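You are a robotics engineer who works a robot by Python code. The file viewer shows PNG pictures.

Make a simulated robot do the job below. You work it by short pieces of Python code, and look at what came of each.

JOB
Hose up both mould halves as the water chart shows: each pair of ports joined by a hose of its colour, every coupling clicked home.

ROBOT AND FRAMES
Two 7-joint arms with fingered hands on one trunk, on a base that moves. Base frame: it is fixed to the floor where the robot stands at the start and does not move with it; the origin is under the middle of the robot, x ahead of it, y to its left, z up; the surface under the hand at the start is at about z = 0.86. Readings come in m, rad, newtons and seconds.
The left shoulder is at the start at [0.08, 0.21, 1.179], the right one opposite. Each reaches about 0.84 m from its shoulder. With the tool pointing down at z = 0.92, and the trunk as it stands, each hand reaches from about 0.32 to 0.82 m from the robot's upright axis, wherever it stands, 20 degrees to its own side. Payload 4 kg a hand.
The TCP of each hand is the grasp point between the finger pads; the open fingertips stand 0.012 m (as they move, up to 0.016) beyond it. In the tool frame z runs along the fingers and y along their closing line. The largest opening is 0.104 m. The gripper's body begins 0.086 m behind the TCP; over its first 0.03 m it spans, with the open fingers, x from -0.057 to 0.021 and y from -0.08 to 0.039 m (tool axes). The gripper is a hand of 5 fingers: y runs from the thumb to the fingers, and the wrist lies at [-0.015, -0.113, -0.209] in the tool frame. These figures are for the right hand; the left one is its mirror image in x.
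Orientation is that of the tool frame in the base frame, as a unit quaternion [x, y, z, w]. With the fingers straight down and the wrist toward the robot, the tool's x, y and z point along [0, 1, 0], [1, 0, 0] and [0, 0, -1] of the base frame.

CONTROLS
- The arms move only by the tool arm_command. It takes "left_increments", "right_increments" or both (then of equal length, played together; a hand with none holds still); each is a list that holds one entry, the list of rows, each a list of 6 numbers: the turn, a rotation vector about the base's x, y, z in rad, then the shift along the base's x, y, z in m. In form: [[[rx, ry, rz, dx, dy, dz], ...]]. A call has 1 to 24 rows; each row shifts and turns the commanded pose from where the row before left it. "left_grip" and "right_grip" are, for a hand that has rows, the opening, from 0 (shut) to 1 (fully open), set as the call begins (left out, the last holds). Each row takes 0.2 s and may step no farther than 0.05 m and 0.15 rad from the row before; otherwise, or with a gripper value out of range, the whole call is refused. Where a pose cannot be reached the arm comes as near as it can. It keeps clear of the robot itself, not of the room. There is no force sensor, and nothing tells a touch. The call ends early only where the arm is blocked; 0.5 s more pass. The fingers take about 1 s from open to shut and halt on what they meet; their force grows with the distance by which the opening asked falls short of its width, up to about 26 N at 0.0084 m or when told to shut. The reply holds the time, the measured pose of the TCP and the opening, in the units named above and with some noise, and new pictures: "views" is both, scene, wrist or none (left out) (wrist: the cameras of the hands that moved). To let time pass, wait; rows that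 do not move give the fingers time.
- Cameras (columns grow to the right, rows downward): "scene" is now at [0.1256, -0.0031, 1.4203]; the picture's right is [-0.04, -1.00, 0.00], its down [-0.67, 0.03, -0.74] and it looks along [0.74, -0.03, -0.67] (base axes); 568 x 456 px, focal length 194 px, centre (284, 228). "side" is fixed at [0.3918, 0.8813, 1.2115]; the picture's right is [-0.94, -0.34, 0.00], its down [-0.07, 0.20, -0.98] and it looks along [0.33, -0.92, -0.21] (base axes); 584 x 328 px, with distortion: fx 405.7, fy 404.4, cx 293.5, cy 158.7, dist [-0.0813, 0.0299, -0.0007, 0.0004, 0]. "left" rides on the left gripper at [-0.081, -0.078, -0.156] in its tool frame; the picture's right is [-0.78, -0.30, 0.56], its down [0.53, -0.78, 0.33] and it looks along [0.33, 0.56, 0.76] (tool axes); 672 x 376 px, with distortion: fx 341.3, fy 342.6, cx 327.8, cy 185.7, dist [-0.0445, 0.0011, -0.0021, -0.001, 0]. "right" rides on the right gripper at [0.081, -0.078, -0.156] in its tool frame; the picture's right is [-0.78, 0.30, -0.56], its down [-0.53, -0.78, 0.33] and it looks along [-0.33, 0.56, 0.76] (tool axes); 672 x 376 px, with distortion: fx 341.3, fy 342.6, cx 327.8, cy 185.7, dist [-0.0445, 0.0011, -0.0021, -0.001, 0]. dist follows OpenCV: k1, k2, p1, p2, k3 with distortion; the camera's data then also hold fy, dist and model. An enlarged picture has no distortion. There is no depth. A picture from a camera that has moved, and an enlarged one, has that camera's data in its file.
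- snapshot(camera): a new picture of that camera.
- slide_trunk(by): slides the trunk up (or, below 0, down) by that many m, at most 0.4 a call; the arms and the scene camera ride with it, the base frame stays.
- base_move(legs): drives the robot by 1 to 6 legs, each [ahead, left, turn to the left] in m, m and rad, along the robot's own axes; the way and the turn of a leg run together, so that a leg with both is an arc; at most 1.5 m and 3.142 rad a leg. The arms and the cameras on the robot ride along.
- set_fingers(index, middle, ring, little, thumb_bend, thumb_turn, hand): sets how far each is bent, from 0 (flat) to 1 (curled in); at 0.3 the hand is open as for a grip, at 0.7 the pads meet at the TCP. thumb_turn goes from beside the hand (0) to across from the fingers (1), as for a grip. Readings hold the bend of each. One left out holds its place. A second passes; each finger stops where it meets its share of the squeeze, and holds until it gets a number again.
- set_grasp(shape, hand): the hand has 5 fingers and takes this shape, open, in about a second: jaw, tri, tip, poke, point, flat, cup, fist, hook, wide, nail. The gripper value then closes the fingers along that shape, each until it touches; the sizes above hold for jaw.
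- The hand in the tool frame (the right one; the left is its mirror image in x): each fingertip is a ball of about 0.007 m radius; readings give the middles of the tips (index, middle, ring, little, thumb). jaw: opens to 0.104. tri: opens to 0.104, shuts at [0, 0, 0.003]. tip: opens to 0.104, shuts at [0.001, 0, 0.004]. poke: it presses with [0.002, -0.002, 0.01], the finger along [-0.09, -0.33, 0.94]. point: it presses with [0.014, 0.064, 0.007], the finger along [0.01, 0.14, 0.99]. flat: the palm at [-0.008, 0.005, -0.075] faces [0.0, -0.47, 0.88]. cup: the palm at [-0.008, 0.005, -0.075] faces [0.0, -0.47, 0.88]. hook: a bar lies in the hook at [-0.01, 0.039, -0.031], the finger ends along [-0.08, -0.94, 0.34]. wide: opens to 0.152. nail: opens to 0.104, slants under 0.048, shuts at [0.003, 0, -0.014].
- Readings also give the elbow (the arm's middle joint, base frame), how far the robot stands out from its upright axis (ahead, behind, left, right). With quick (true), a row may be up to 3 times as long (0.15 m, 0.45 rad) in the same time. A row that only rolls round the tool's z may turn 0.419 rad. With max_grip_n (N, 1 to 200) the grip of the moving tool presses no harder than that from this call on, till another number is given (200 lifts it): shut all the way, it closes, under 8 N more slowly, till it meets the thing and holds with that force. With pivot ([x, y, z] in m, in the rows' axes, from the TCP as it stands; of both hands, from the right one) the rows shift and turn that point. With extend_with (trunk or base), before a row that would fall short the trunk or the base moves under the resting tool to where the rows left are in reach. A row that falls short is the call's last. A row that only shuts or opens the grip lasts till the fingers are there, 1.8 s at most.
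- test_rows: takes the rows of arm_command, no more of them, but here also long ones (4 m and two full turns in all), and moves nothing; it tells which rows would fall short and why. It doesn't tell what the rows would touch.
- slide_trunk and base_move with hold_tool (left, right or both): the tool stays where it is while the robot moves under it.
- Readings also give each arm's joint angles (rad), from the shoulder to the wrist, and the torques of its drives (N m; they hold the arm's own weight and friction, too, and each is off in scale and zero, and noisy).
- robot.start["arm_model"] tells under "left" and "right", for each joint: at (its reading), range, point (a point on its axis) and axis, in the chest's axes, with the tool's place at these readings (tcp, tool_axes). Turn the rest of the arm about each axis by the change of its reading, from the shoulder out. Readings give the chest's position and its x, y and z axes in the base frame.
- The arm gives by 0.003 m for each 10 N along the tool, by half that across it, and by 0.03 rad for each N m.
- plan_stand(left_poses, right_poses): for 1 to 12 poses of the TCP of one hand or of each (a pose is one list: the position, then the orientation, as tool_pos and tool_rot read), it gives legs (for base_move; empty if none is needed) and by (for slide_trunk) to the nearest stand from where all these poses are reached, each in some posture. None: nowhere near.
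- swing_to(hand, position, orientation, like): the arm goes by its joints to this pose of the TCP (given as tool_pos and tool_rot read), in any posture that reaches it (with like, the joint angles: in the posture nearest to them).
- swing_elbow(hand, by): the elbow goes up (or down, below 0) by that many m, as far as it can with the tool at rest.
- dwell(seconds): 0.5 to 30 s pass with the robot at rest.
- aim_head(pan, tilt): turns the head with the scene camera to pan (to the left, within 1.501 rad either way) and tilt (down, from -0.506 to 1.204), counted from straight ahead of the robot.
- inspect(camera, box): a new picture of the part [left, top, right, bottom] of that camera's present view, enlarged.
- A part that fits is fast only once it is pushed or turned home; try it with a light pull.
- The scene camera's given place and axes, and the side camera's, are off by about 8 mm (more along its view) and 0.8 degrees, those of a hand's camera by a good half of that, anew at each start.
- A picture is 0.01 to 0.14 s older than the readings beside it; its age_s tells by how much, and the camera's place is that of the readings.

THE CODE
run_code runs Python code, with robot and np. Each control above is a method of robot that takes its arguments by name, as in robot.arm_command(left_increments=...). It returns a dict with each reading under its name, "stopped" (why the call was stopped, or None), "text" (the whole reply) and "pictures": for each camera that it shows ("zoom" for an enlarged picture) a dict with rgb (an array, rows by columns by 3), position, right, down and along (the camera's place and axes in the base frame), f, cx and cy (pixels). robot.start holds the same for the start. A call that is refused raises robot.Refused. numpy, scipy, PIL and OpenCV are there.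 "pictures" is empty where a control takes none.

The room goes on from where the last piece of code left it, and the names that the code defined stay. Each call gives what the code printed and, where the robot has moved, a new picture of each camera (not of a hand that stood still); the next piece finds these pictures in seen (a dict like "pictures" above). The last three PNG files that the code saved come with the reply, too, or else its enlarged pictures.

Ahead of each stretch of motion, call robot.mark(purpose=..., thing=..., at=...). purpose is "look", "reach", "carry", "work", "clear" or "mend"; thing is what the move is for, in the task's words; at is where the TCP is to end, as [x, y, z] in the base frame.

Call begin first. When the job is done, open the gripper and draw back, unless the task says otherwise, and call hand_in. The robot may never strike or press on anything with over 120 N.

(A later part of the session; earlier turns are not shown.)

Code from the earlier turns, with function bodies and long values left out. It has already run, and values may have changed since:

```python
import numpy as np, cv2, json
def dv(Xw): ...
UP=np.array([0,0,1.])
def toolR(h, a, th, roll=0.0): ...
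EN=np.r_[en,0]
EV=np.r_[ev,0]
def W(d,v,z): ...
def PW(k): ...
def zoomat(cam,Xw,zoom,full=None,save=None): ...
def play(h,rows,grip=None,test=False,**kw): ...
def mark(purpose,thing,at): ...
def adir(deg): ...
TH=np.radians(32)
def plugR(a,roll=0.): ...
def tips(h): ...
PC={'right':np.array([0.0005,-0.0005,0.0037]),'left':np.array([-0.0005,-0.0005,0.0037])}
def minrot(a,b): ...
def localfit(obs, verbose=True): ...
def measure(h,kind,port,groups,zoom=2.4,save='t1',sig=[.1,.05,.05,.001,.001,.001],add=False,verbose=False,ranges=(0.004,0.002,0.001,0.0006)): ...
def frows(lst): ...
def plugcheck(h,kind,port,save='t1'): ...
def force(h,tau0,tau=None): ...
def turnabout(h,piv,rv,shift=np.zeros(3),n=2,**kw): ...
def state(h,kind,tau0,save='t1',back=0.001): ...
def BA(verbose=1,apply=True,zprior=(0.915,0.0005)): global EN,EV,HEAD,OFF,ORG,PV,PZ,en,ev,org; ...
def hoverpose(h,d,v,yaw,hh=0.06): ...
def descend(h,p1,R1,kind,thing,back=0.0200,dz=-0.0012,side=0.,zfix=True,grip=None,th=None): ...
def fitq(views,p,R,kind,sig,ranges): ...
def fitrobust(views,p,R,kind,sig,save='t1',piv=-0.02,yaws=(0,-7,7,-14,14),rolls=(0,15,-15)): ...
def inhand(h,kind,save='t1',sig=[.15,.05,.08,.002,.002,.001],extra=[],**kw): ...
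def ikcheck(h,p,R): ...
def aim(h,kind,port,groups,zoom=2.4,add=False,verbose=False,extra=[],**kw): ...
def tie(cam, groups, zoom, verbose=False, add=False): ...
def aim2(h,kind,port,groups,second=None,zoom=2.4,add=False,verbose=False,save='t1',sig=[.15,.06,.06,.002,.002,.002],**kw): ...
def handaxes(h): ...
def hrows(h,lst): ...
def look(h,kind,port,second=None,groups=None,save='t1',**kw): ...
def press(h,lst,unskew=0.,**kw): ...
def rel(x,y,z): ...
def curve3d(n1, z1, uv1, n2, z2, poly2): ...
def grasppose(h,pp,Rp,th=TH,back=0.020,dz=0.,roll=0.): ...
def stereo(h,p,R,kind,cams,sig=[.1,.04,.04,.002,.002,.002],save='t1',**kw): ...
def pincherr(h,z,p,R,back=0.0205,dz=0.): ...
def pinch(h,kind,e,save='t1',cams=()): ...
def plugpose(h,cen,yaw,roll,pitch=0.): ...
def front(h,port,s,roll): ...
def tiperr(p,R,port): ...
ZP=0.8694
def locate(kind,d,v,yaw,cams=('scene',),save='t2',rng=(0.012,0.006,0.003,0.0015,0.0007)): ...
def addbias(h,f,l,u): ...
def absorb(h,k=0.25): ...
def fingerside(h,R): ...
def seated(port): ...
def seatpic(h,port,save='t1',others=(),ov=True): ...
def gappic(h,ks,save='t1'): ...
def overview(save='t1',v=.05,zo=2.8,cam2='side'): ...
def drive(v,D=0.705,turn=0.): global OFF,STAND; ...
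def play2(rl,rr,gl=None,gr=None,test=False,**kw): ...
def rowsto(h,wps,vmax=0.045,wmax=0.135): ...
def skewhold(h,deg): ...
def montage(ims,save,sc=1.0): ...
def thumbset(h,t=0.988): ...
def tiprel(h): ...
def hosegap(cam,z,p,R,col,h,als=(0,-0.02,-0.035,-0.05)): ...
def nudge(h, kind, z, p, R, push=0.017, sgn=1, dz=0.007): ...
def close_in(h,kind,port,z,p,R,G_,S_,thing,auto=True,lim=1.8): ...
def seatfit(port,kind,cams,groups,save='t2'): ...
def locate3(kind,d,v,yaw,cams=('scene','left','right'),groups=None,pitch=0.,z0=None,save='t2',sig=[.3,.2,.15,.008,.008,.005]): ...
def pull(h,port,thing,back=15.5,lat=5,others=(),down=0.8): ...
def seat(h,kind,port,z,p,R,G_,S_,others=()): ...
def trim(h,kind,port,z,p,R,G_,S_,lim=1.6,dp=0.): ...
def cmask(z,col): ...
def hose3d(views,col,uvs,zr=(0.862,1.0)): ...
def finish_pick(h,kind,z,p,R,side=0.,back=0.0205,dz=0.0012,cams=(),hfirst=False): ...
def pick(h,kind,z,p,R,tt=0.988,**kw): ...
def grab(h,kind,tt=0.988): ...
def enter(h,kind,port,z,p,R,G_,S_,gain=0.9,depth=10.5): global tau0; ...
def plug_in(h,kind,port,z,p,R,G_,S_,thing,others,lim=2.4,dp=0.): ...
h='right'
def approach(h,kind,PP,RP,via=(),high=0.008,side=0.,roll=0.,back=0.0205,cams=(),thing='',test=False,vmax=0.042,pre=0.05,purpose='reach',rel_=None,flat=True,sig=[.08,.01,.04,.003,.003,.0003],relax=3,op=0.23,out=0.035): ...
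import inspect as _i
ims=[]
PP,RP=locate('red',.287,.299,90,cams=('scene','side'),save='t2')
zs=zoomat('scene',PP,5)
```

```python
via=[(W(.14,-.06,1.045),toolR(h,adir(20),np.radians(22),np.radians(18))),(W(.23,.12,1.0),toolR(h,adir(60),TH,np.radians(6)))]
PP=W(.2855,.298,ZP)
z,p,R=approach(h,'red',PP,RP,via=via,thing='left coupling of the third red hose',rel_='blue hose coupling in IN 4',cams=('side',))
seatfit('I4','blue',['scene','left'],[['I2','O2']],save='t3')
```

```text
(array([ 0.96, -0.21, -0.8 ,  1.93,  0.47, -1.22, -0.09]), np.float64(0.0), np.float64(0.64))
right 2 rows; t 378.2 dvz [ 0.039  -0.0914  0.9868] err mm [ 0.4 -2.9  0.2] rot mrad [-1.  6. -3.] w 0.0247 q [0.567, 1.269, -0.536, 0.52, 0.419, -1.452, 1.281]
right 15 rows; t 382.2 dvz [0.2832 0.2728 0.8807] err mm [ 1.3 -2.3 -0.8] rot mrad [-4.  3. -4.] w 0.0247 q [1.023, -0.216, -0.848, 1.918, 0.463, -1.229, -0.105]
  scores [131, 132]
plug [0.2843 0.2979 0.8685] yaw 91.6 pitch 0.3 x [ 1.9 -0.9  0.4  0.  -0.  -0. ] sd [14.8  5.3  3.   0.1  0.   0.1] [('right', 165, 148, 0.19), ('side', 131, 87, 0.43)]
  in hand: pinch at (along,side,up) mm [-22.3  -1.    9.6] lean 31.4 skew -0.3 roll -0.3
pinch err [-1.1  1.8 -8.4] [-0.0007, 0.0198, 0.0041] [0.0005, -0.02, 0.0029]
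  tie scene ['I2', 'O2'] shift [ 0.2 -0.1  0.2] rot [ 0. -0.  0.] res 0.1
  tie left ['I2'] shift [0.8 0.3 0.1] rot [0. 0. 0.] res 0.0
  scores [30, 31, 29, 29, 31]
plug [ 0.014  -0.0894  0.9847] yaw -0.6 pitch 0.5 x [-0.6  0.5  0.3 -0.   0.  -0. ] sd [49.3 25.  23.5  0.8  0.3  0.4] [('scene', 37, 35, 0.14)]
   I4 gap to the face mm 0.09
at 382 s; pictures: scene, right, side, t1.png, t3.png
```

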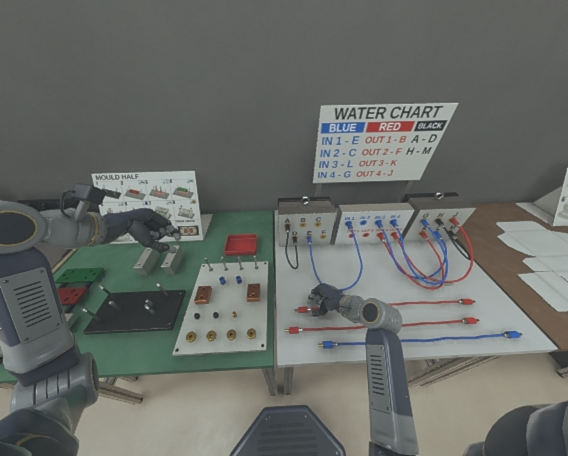

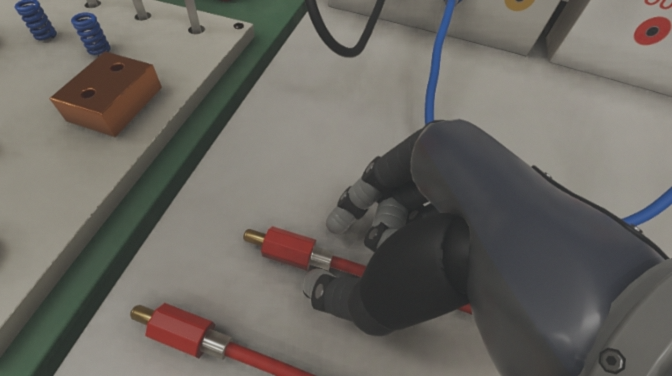

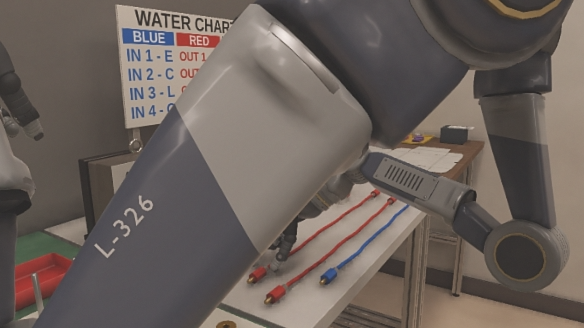

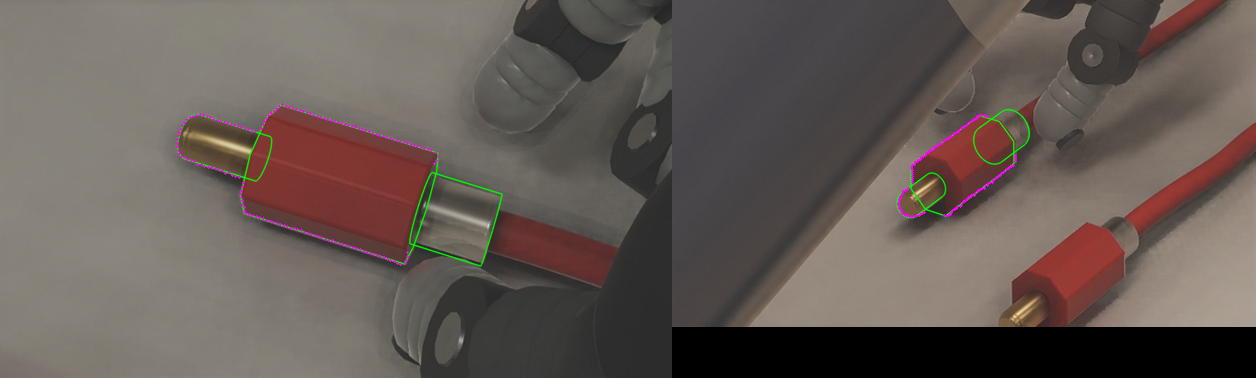

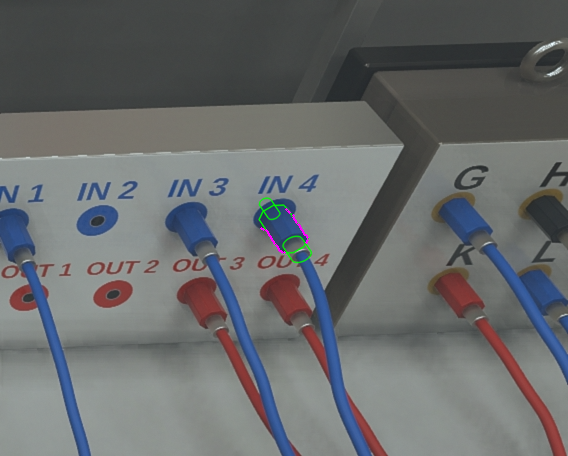

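```python
z,p,R=pick(h,'red',z,p,R,tt=0.988)
w=[plugpose(h,W(.278,.295,.915),87,0,2),
   plugpose(h,W(.245,.275,.965),66,2),
   plugpose(h,W(.185,.235,.975),36,5),
   plugpose(h,W(.125,.198,.955),12,6),
   plugpose(h,W(.08,.183,.928),2,6),
   front(h,'F',0.020,6)]
rows=rowsto(h,w,0.03,0.135); print(len(rows))
rr=np.array(rows).tolist()
t=robot.test_rows(right_increments=[rr+[[0,0,0,*(EN*0.045)]]]); print(t['text'][:400])
for x in w: print(ikcheck(h,*x))
```

```text
right 2 rows; t 382.9 dvz [0.286  0.275  0.8725] err mm [-0.8 -1.3  0. ] rot mrad [-3.  2. -3.] w 0.0249 q [1.019, -0.243, -0.826, 1.904, 0.464, -1.208, -0.141]
right 1 rows; t 384.4 dvz [0.2857 0.2745 0.8721] err mm [-0.5 -1.9 -0.4] rot mrad [-3.  2. -3.] w 0.0086 q [1.018, -0.244, -0.827, 1.904, 0.461, -1.206, -0.14]
  tips [0.0013, 0.0099, 0.0038] [0.0019, -0.0111, 0.0036] bend [0.68, 0.96, 0.98, 0.99, 0.67, 1.0]
  scores [136, 136, 138, 132]
plug [0.2856 0.2969 0.8686] yaw 93.5 pitch 0.0 x [-13.9   0.4  -0.1  -0.    0.   -0. ] sd [46.   8.6  4.2  0.1  0.2  0.4] [('right', 161, 155, 0.13)]
  in hand: pinch at (along,side,up) mm [-20.4   0.1   0.6] lean 31.7 skew -2.2 roll 0.0
  index, thumb centre in coupling axes (along, finger side, up): [[-20.1, 10.3, 1.0], [-18.9, -10.6, 1.4]]
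  thumb set: tips [0.0013, 0.0099, 0.0038] [0.0031, -0.0113, 0.0032] w 0.0065
  scores [136, 136, 136, 129]
plug [0.2836 0.2981 0.8689] yaw 87.4 pitch 0.4 x [ 2.2 -0.2  0.1 -0.   0.   0. ] sd [31.7  9.   4.9  0.2  0.3  0.5] [('right', 158, 154, 0.14)]
  in hand: pinch at (along,side,up) mm [-21.7   0.    0.8] lean 31.3 skew 3.8 roll 4.7
  index, thumb centre in coupling axes (along, finger side, up): [[-20.2, 10.4, 1.1], [-20.4, -10.9, 2.6]]
16
every row is in reach
right fingertips at the last pose, as now bent (base frame): [[0.889, 0.133, 0.916], [0.852, 0.149, 0.962], [0.835, 0.154, 0.96], [0.823, 0.156, 0.96], [0.894, 0.154, 0.92]]
(array([ 0.97, -0.11, -0.85,  1.98,  0.5 , -1.29,  0.05]), np.float64(0.0), np.float64(0.59))
(array([ 0.99,  0.06, -1.1 ,  2.11,  0.16, -1.36,  0.71]), np.float64(0.0), np.float64(0.45))
(array([ 0.74,  0.4 , -1.15,  1.99, -0.09, -1.56,  1.55]), np.float64(0.0), np.float64(0.45))
(array([ 0.43,  0.55, -0.95,  1.69, -0.22, -1.69,  1.97]), np.float64(0.0), np.float64(0.32))
(array([ 0.27,  0.64, -0.84,  1.41, -0.24, -1.65,  2.15]), np.float64(0.0), np.float64(0.36))
(array([ 0.19,  0.72, -0.79,  1.22, -0.22, -1.58,  2.2 ]), np.float64(0.0), np.float64(0.43))
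at 385 s; pictures: scene, right, side, t1.png, t2.png
```

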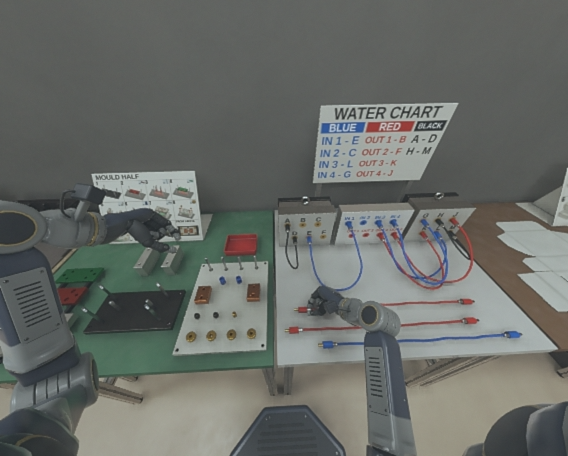

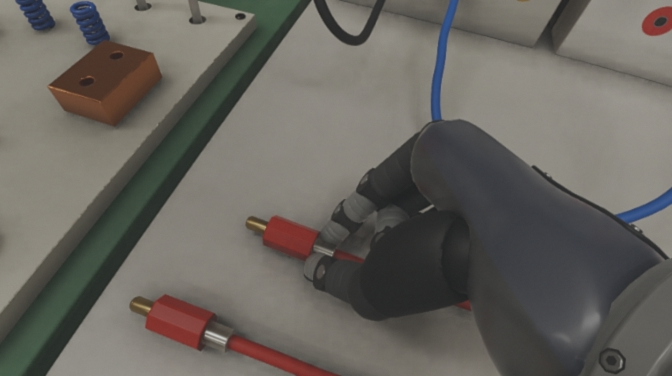

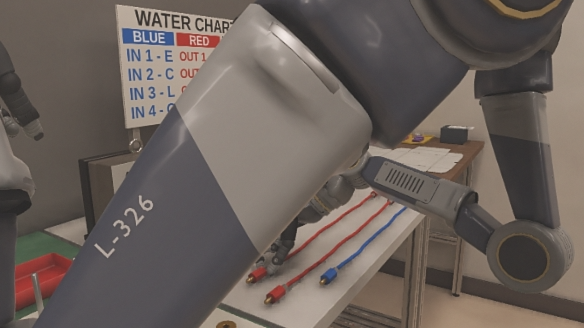

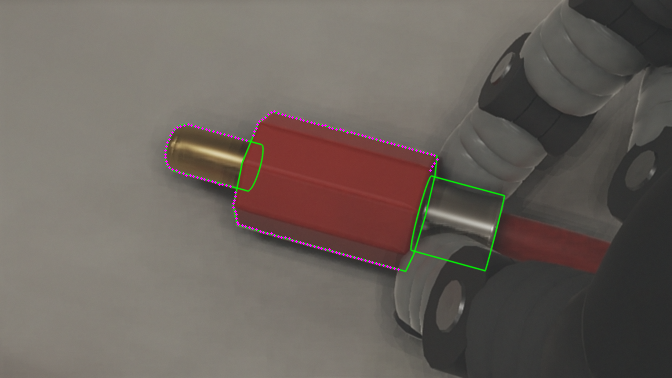

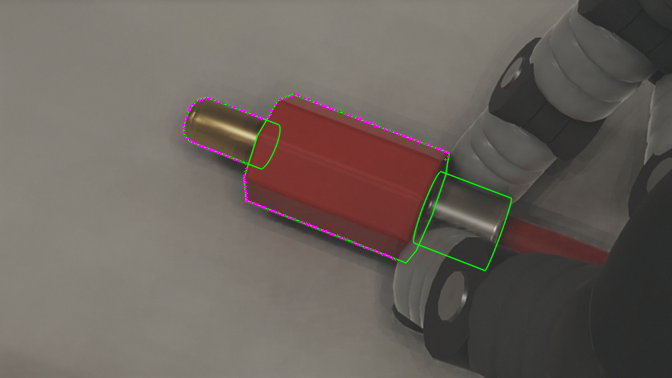

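```python
mark('carry','red hose coupling to port F',w[-1][0])
play(h,rows); absorb(h)
G_=[['F','C']]; S_=[('scene',[['B','C','F']],5),('left',[['B','C','F']],3.5)]
z,p,R=aim2(h,'red','F',G_,S_,yaws=(0,-6,6,-12,12),sig=[.15,.12,.08,.002,.002,.002]); tiprel(h)
overview('ov')
```

```text
right 16 rows; t 389.0 dvz [0.0725 0.1804 0.9208] err mm [-1.  -0.6  1.9] rot mrad [-4.  7. -2.] w 0.0064 q [0.202, 0.714, -0.799, 1.251, -0.229, -1.6, 2.192]
  tie right ['F', 'C'] shift [-0.3 -0.3  0.3] rot [-0.3  0.1 -0. ] res 0.1
  tie scene ['B'] shift [ 0.1 -0.1  0.2] rot [0. 0. 0.] res 0.0
  tie left ['B', 'C', 'F'] shift [ 0.6  0.2 -0.1] rot [-0.  0.  0.] res 0.2
  scores [137, 132, 131, 139]
plug [0.0486 0.1831 0.917 ] yaw 5.2 pitch 1.8 x [32.3 -2.6  2.1  0.  -0.1 -0.2] sd [17.3  5.2  3.5  0.   0.1  0.1] [('right', 163, 161, 0.25), ('left', 137, 130, 0.35)]
  in hand: pinch at (along,side,up) mm [-21.1   0.1   0.9] lean 29.8 skew -1.8 roll 3.7
  TIP - PORT (fwd,left,up) mm [-21.22   3.6    2.6 ]
  index, thumb centre in coupling axes (along, finger side, up): [[-20.7, 10.4, 1.3], [-20.2, -10.1, 2.1]]
at 389 s; pictures: scene, right, side, t1.png, ov.png
```

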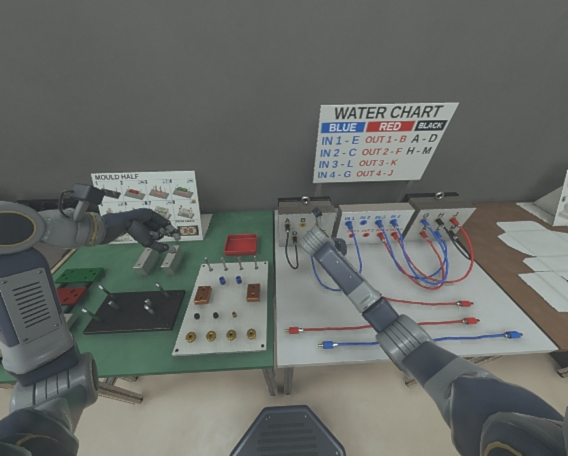

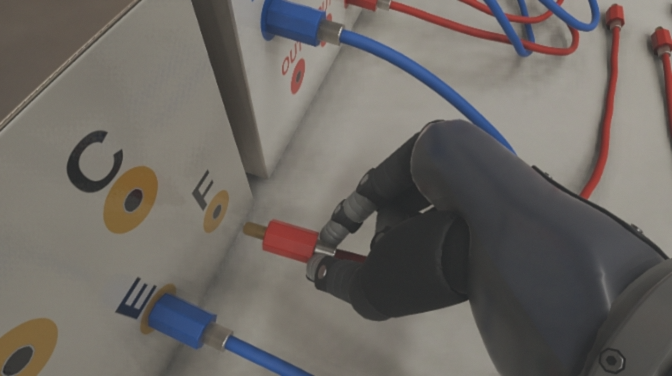

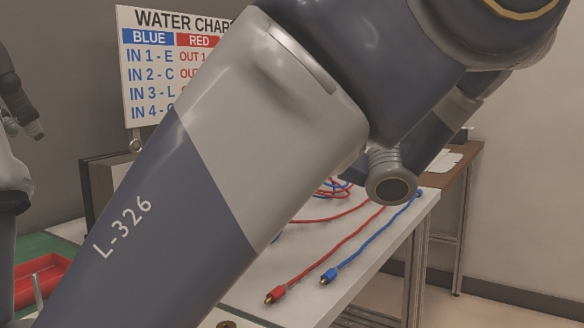

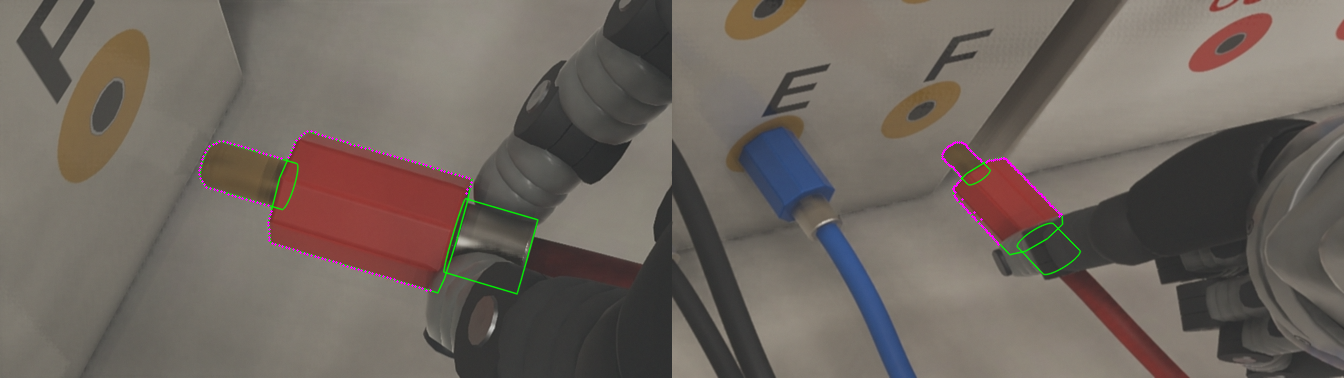

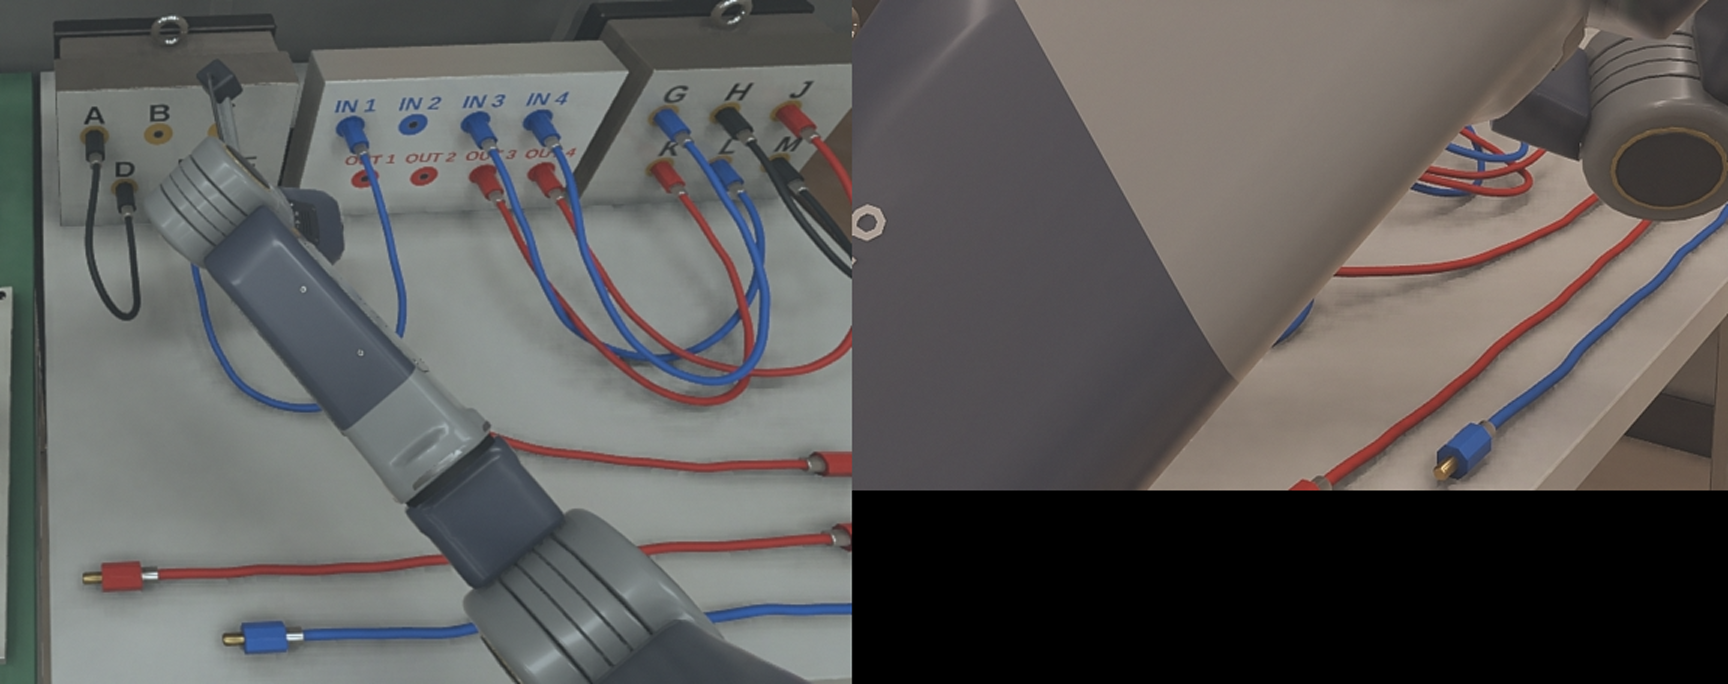

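```python
S_=[('left',[['B','C']],3.5)]; G_=[['F','C'],['C']]
G_=[['F','C']]
z,p,R=plug_in(h,'red','F',z,p,R,G_,S_,'red hose coupling',('left',))
```

```text
right 3 rows; t 390.1 dvz [0.0557 0.1808 0.9194] err mm [-1.2 -1.1  1. ] rot mrad [ 1. -4.  1.] w 0.0064 q [0.126, 0.81, -0.777, 1.089, -0.183, -1.621, 2.278]
  tie right ['F', 'C'] shift [-0.7 -1.1 -0.2] rot [ 0.3 -0.1  0. ] res 0.1
  tie left ['B', 'C'] shift [ 0.8  0.  -0.2] rot [ 0.3 -0.1  0.3] res 0.4
  scores [124, 123, 123, 124]
plug [0.0306 0.1821 0.9156] yaw 0.7 pitch 0.4 x [24.3 -1.6  1.4  0.  -0.1 -0.1] sd [20.1  6.3  3.8  0.1  0.1  0.1] [('right', 163, 147, 0.15), ('left', 110, 94, 0.39)]
  in hand: pinch at (along,side,up) mm [-21.2   0.3   1.4] lean 30.0 skew -2.2 roll 2.7
  TIP - PORT (fwd,left,up) mm [-3.07  0.46  0.56]
  index, thumb centre in coupling axes (along, finger side, up): [[-20.9, 10.2, 1.7], [-20.2, -10.3, 2.6]]
right 4 rows; t 391.2 dvz [0.0418 0.182  0.9191] err mm [-0.9 -0.8  0.5] rot mrad [-0.  2. -5.] w 0.0062 q [0.086, 0.866, -0.752, 0.986, -0.162, -1.602, 2.283]
  F fwd,thumbward,handward 7.3 0.8 -0.2 idx [0.0013, 0.0099, 0.0038] thumb [-0.0006, -0.0111, 0.0033]
  tie right ['F', 'C'] shift [ 0.2 -0.8 -0.5] rot [ 4.4 -0.3 -0. ] res 0.6
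  tie left ['B', 'C'] shift [ 0.9 -0.1 -0.3] rot [ 0.6 -0.1  0.2] res 0.6
  scores [106, 106, 106, 102]
plug [0.02   0.1817 0.916 ] yaw 1.5 pitch 0.5 x [-0.1 -0.4  0.1  0.   0.  -0. ] sd [13.7  9.3  3.9  0.1  0.   0.1] [('right', 136, 122, 0.19), ('left', 82, 71, 0.11)]
  in hand: pinch at (along,side,up) mm [-19.3   0.    1.4] lean 29.1 skew -4.1 roll -5.1
  TIP - PORT (fwd,left,up) mm [7.5  0.45 0.95]
  rear is off (thumbward,handward) deg -1.6 -0.3
  index, thumb centre in coupling axes (along, finger side, up): [[-19.3, 10.3, 1.7], [-19.7, -10.8, 1.2]]
  press [13.9  5.7  0.2]
right 5 rows; t 392.6 dvz [0.0361 0.1838 0.9191] err mm [-9.  -4.7 -0.3] rot mrad [  1.  11. -10.] w 0.0057 q [0.049, 0.908, -0.737, 0.904, -0.148, -1.583, 2.288]
  F fwd,thumbward,handward 23.7 2.5 -2.0 idx [0.0012, 0.011, 0.0052] thumb [0.0, -0.0104, 0.0029]
at 393 s; pictures: scene, right, side, t1.png, t2.png
```

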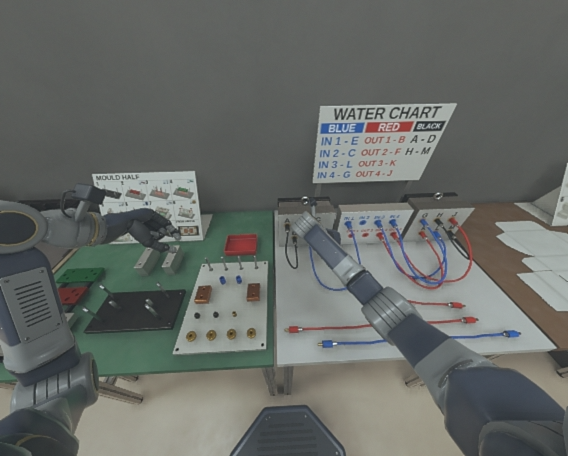

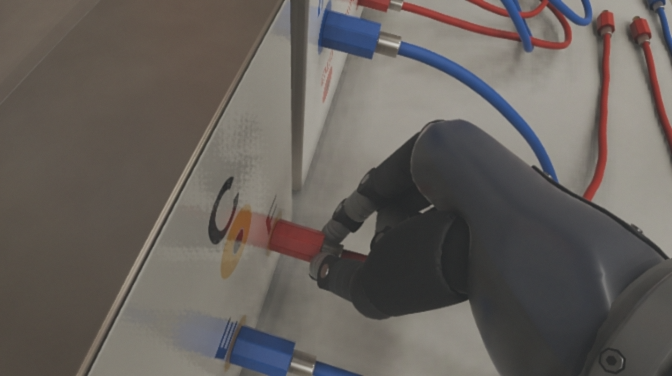

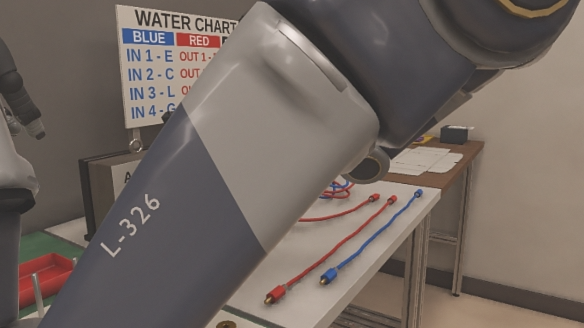

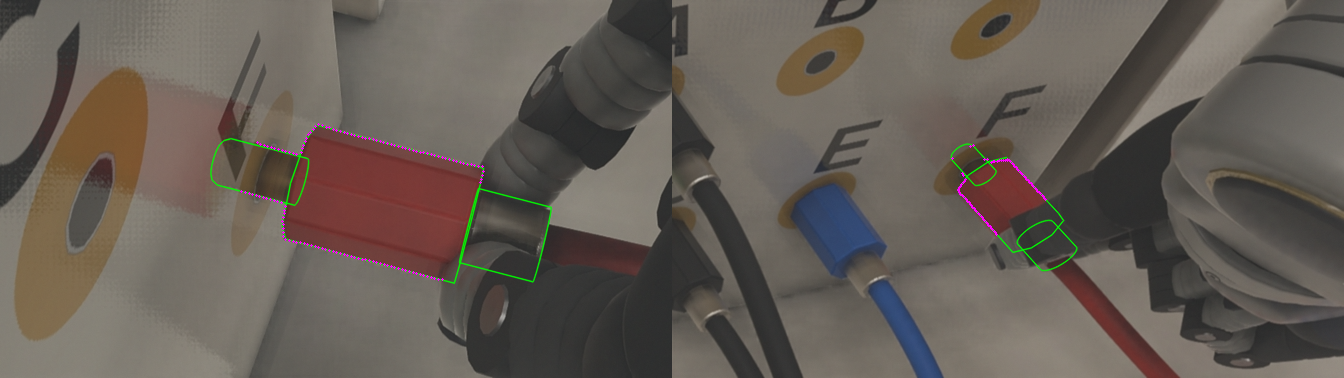

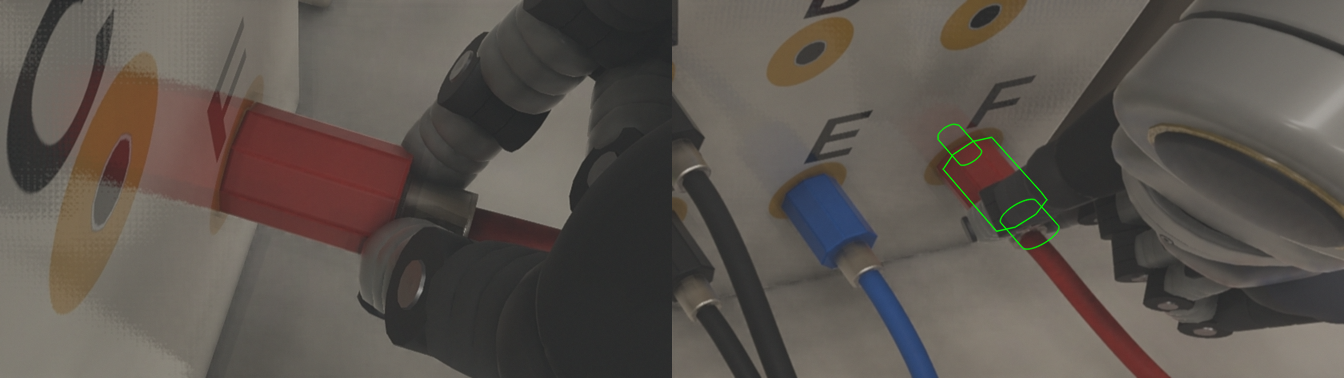

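```python
pull(h,'F','red hose coupling in port F',back=16,lat=5.5,others=('left',),down=0.8)
seatfit('F','red',['right','left'],[['B','C']],save='t3')
PP,RP=locate('red',.346,.332,90,cams=('scene','side'),save='t4')
```

```text
right 3 rows; t 393.6 dvz [0.0401 0.1828 0.9195] err mm [ 3.  -0.3  1.5] rot mrad [-0. -2.  2.] w 0.0056 q [0.082, 0.86, -0.745, 0.991, -0.173, -1.597, 2.283]
  F fwd,thumbward,handward -5.2 0.6 -0.4 idx [0.0011, 0.0105, 0.004] thumb [0.0037, -0.0113, 0.0035]
  no ports seen by right
  tie left ['B', 'C'] shift [-0.1 -0.3 -0.2] rot [ 0.2 -0.1  0.1] res 0.2
  scores [70, 71, 70, 60, 69]
plug [0.014  0.182  0.9154] yaw -1.0 pitch 0.6 x [-0.1  1.4 -1.9 -0.1  0.   0. ] sd [11.8 20.8 21.8  0.3  0.4  0.3] [('left', 87, 76, 0.1)]
   F gap to the face mm 0.13
plug [0.346  0.3324 0.8686] yaw 90.2 pitch 0.0 x [-35.5  -0.5   3.2   0.4   0.   -0.8] sd [13.   3.8  4.6  0.1  0.1  0.1] [('scene', 105, 37, 1.17), ('side', 140, 131, 0.27)]
at 394 s; pictures: scene, right, left, side, t1.png, t3.png, t4.png
```

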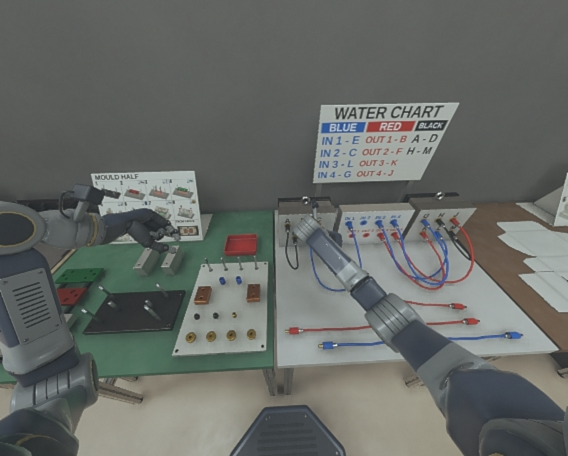

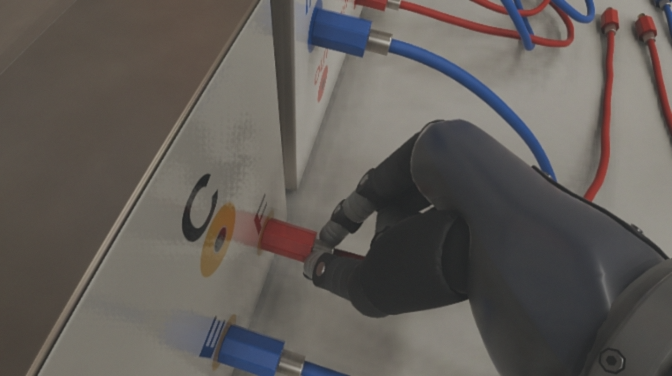

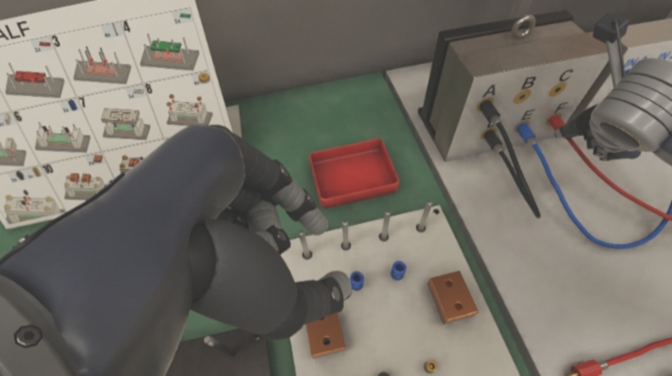

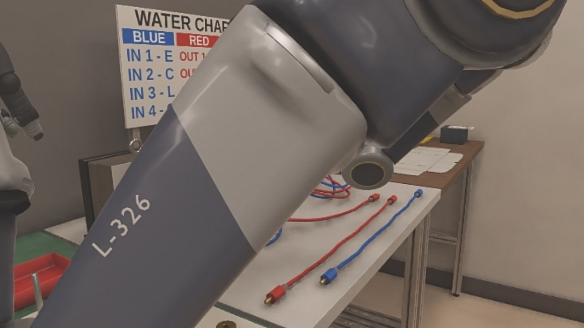

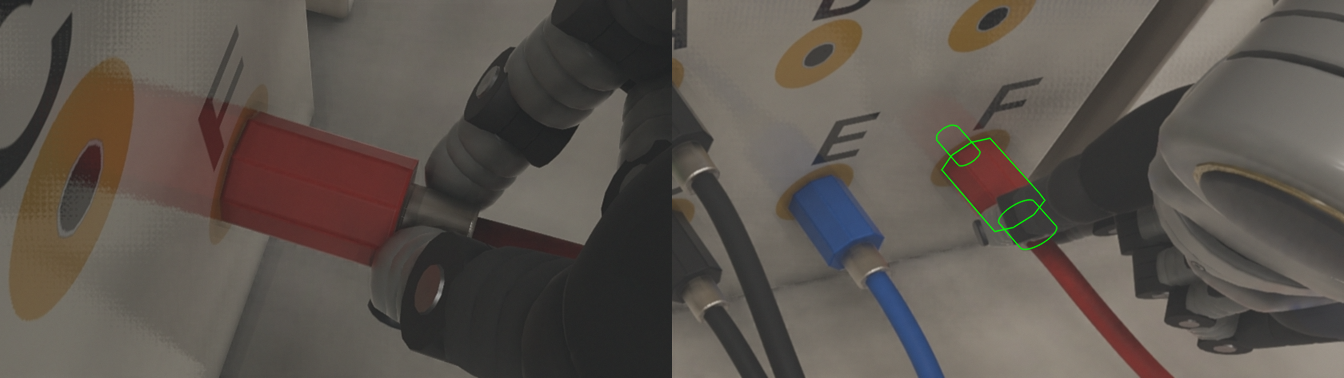

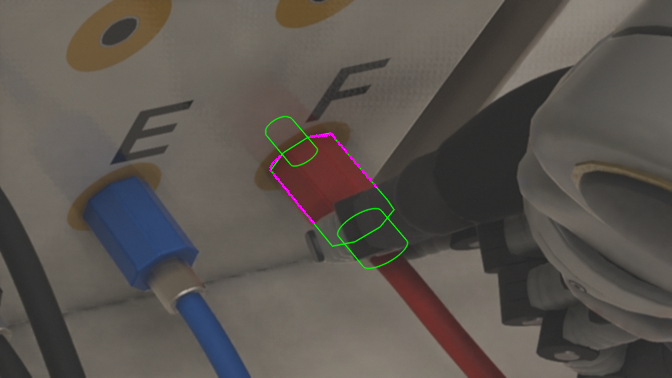

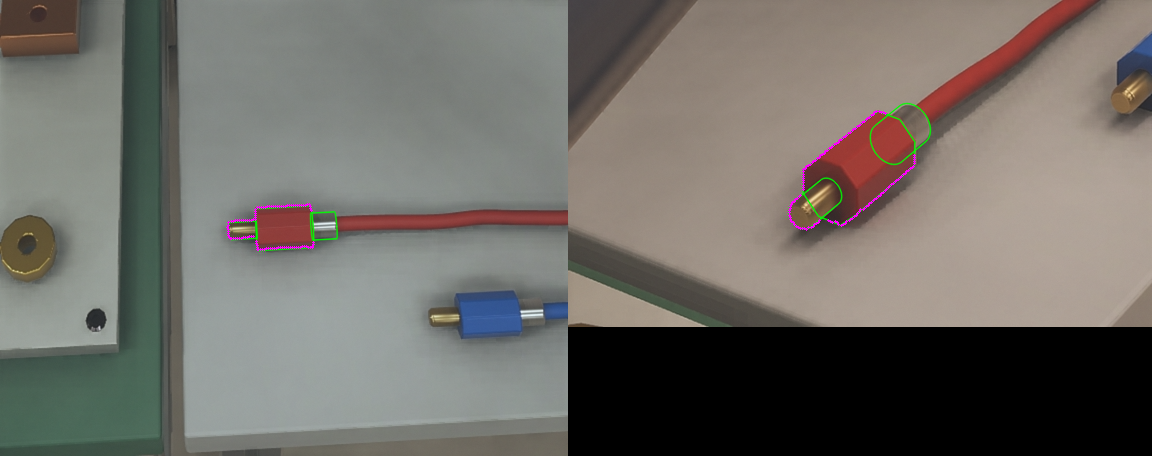

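```python
via=[(W(.14,.19,0.995),toolR(h,adir(18),TH,np.radians(4))),(W(.26,.25,0.985),toolR(h,adir(58),TH,0))]
t=approach(h,'red',PP,RP,via=via,test=True); print(t if not isinstance(t,dict) else t['text'][:300])
```

```text
(array([ 0.51, -0.43, -0.47,  2.08,  0.39, -1.07, -0.04]), np.float64(0.0), np.float64(0.49))
15 every row is in reach
right fingertips at the last pose, as now bent (base frame): [[0.615, 0.339, 0.879], [0.593, 0.303, 0.923], [0.586, 0.287, 0.921], [0.584, 0.275, 0.92], [0.595, 0.346, 0.88]]
every row is in reach
right fingertips at the last pose, as now bent (base frame): [[0.615, 0.339, 0.879], [0.593, 0.303, 0.923], [0.586, 0.287, 0.921], [0.584, 0.275, 0.92], [0.595, 0.346, 0.88]]
at 394 s; pictures: scene, side
```

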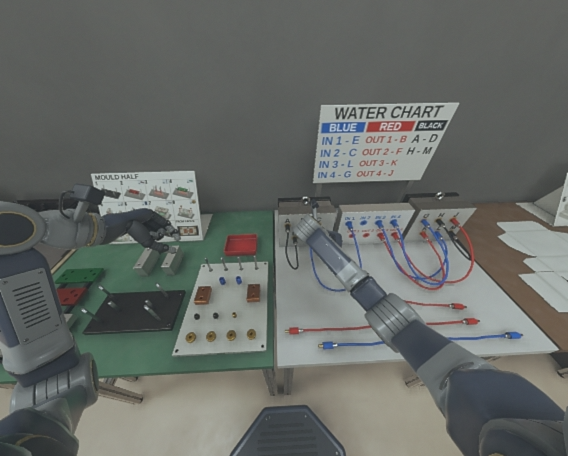

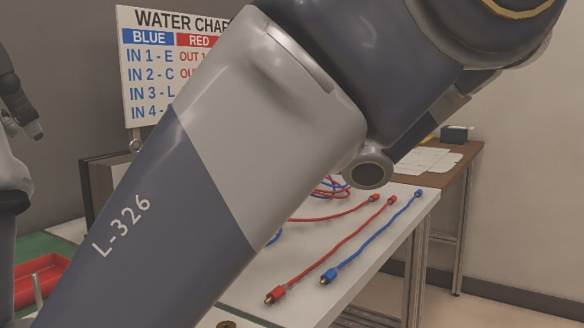

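```python
z,p,R=approach(h,'red',PP,RP,via=via,thing='left coupling of the last red hose',rel_='red hose coupling in port F',cams=('side',))
overview('ov')
```

```text
(array([ 0.51, -0.43, -0.47,  2.08,  0.39, -1.07, -0.04]), np.float64(0.0), np.float64(0.49))
right 2 rows; t 394.4 dvz [0.0391 0.182  0.9177] err mm [ 1.  -1.1 -0.3] rot mrad [ 1.  0. -0.] w 0.0244 q [0.079, 0.867, -0.742, 0.976, -0.169, -1.592, 2.283]
right 15 rows; t 398.7 dvz [0.3466 0.3086 0.8802] err mm [-1.2 -0.9 -0.5] rot mrad [ 1. -3. -2.] w 0.0254 q [0.058, -0.386, -0.155, 2.079, 0.41, -1.0, 0.15]
  scores [133, 120]
plug [0.3449 0.3323 0.8676] yaw 89.9 pitch -0.1 x [55.4 -0.2  0.3  0.2 -0.3 -0.8] sd [16.3  5.8  2.9  0.1  0.   0.1] [('right', 164, 155, 0.28), ('side', 141, 84, 0.75)]
  in hand: pinch at (along,side,up) mm [-23.    0.5   9.6] lean 32.0 skew 0.3 roll -1.6
pinch err [ 0.7  2.4 -8.4] [-0.0002, 0.0191, 0.0038] [0.0001, -0.021, 0.0028]
at 399 s; pictures: scene, right, side, t1.png, ov.png
```

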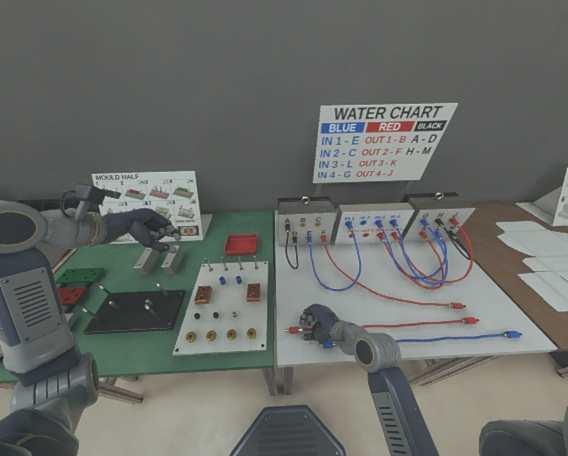

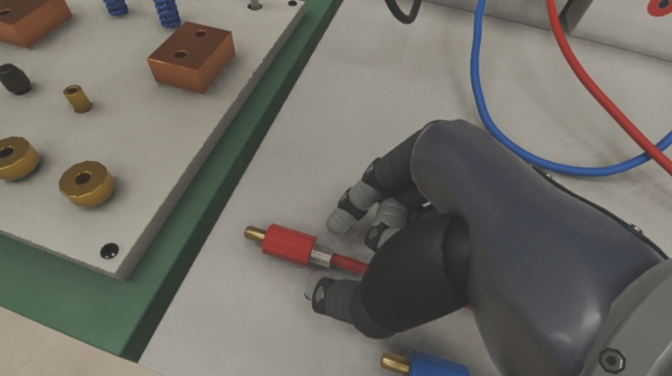

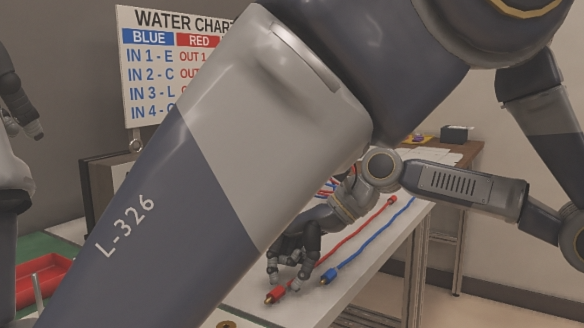

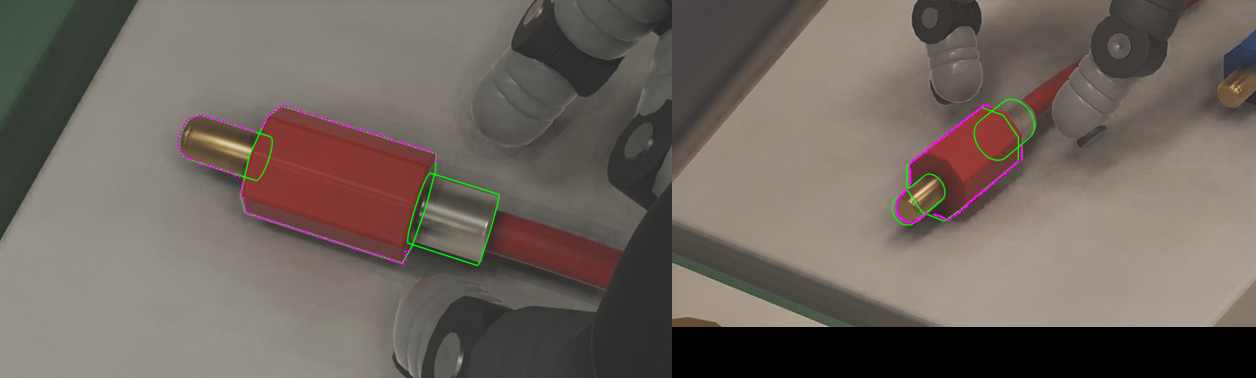

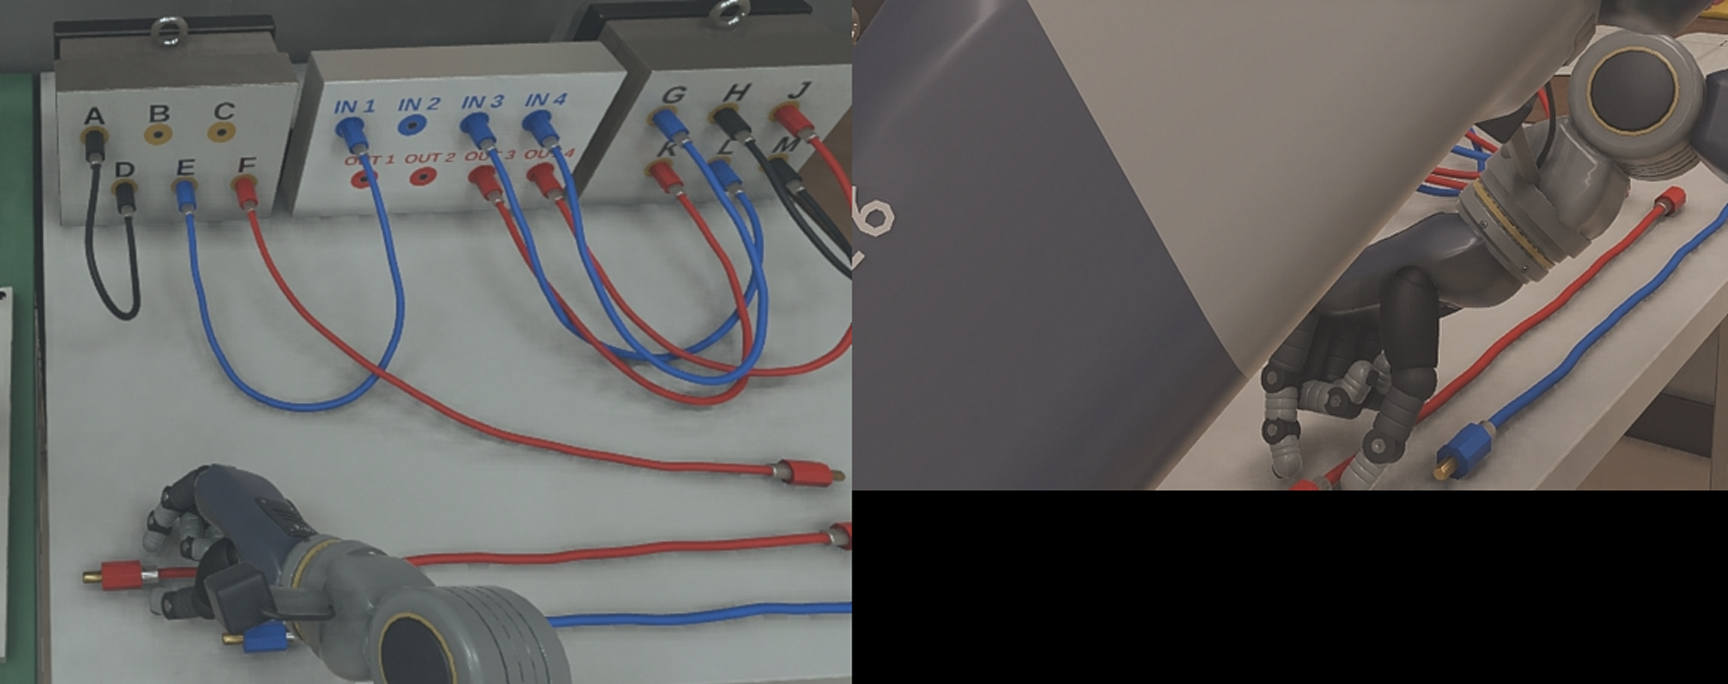

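```python
z,p,R=pick(h,'red',z,p,R,tt=0.988)
for roll in (5,15,25):
    for lean in (30,20,12):
        Rg=toolR(h,EN,np.radians(lean),np.radians(roll)); pg=PW('B')-EN*(0.0145+0.021-0.012)-Rg@PC[h]
        q,e,m=ikcheck(h,pg,Rg); print(roll,lean,q,e,m)
```

```text
right 2 rows; t 399.5 dvz [0.344  0.3112 0.8738] err mm [ 1.  -0.5  2. ] rot mrad [ 0. -2. -1.] w 0.0254 q [0.054, -0.38, -0.168, 2.049, 0.401, -0.972, 0.154]
right 1 rows; t 401.0 dvz [0.344  0.311  0.8737] err mm [ 1.  -0.7  1.9] rot mrad [ 0. -1. -4.] w 0.0071 q [0.056, -0.38, -0.166, 2.049, 0.403, -0.972, 0.154]
  tips [0.0006, 0.0072, 0.0038] [-0.0012, -0.0125, 0.0016] bend [0.7, 0.97, 0.99, 0.99, 0.65, 1.0]
  scores [10, 13, 14, 11]
plug [0.3516 0.3343 0.8697] yaw 103.7 pitch -2.0 x [ 7.5  4.5 -3.9 -0.   0.1  0.2] sd [55.1 16.9 17.5  0.1  0.6  0.7] [('right', 33, 19, 0.67)]
  in hand: pinch at (along,side,up) mm [-21.6  -3.2   0.9] lean 34.0 skew -13.6 roll 19.1
  index, thumb centre in coupling axes (along, finger side, up): [[-23.3, 10.8, -0.3], [-21.3, -8.9, 0.5]]
  thumb set: tips [0.0003, 0.0058, 0.0048] [0.0061, -0.0128, 0.0029] w 0.005
  scores [4, 2, 3, 2]
plug [0.3508 0.3346 0.8692] yaw 104.8 pitch -0.8 x [-8.2 -4.7  9.3 -0.1 -0.1  0. ] sd [137.   43.9  47.8   0.4   1.1   0.9] [('right', 9, 6, 0.66)]
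  in hand: pinch at (along,side,up) mm [-21.9  -1.9   1.1] lean 32.7 skew -14.6 roll 19.7
  index, thumb centre in coupling axes (along, finger side, up): [[-23.0, 8.4, -0.7], [-14.6, -8.6, 4.1]]
5 30 [-0.29  1.01 -0.31  0.81 -0.46 -1.65  2.17] 0.0 0.35
5 20 [-0.31  1.16 -0.29  0.59 -0.38 -1.69  2.08] 0.0 0.32
5 12 [-0.33  1.31 -0.29  0.31 -0.31 -1.66  2.02] 0.0 0.27
15 30 [-0.24  0.98 -0.26  0.91 -0.34 -1.63  2.16] 0.0 0.37
15 20 [-0.24  1.11 -0.24  0.71 -0.26 -1.68  2.04] 0.0 0.32
15 12 [-0.25  1.25 -0.24  0.48 -0.2  -1.68  1.97] 0.0 0.32
25 30 [-0.19  0.95 -0.22  0.99 -0.2  -1.61  2.14] 0.0 0.4
25 20 [-0.18  1.08 -0.2   0.8  -0.12 -1.67  2.02] 0.0 0.34
25 12 [-0.18  1.2  -0.2   0.6  -0.07 -1.68  1.93] 0.0 0.33
at 403 s; pictures: scene, right, side, t1.png, t2.png
```

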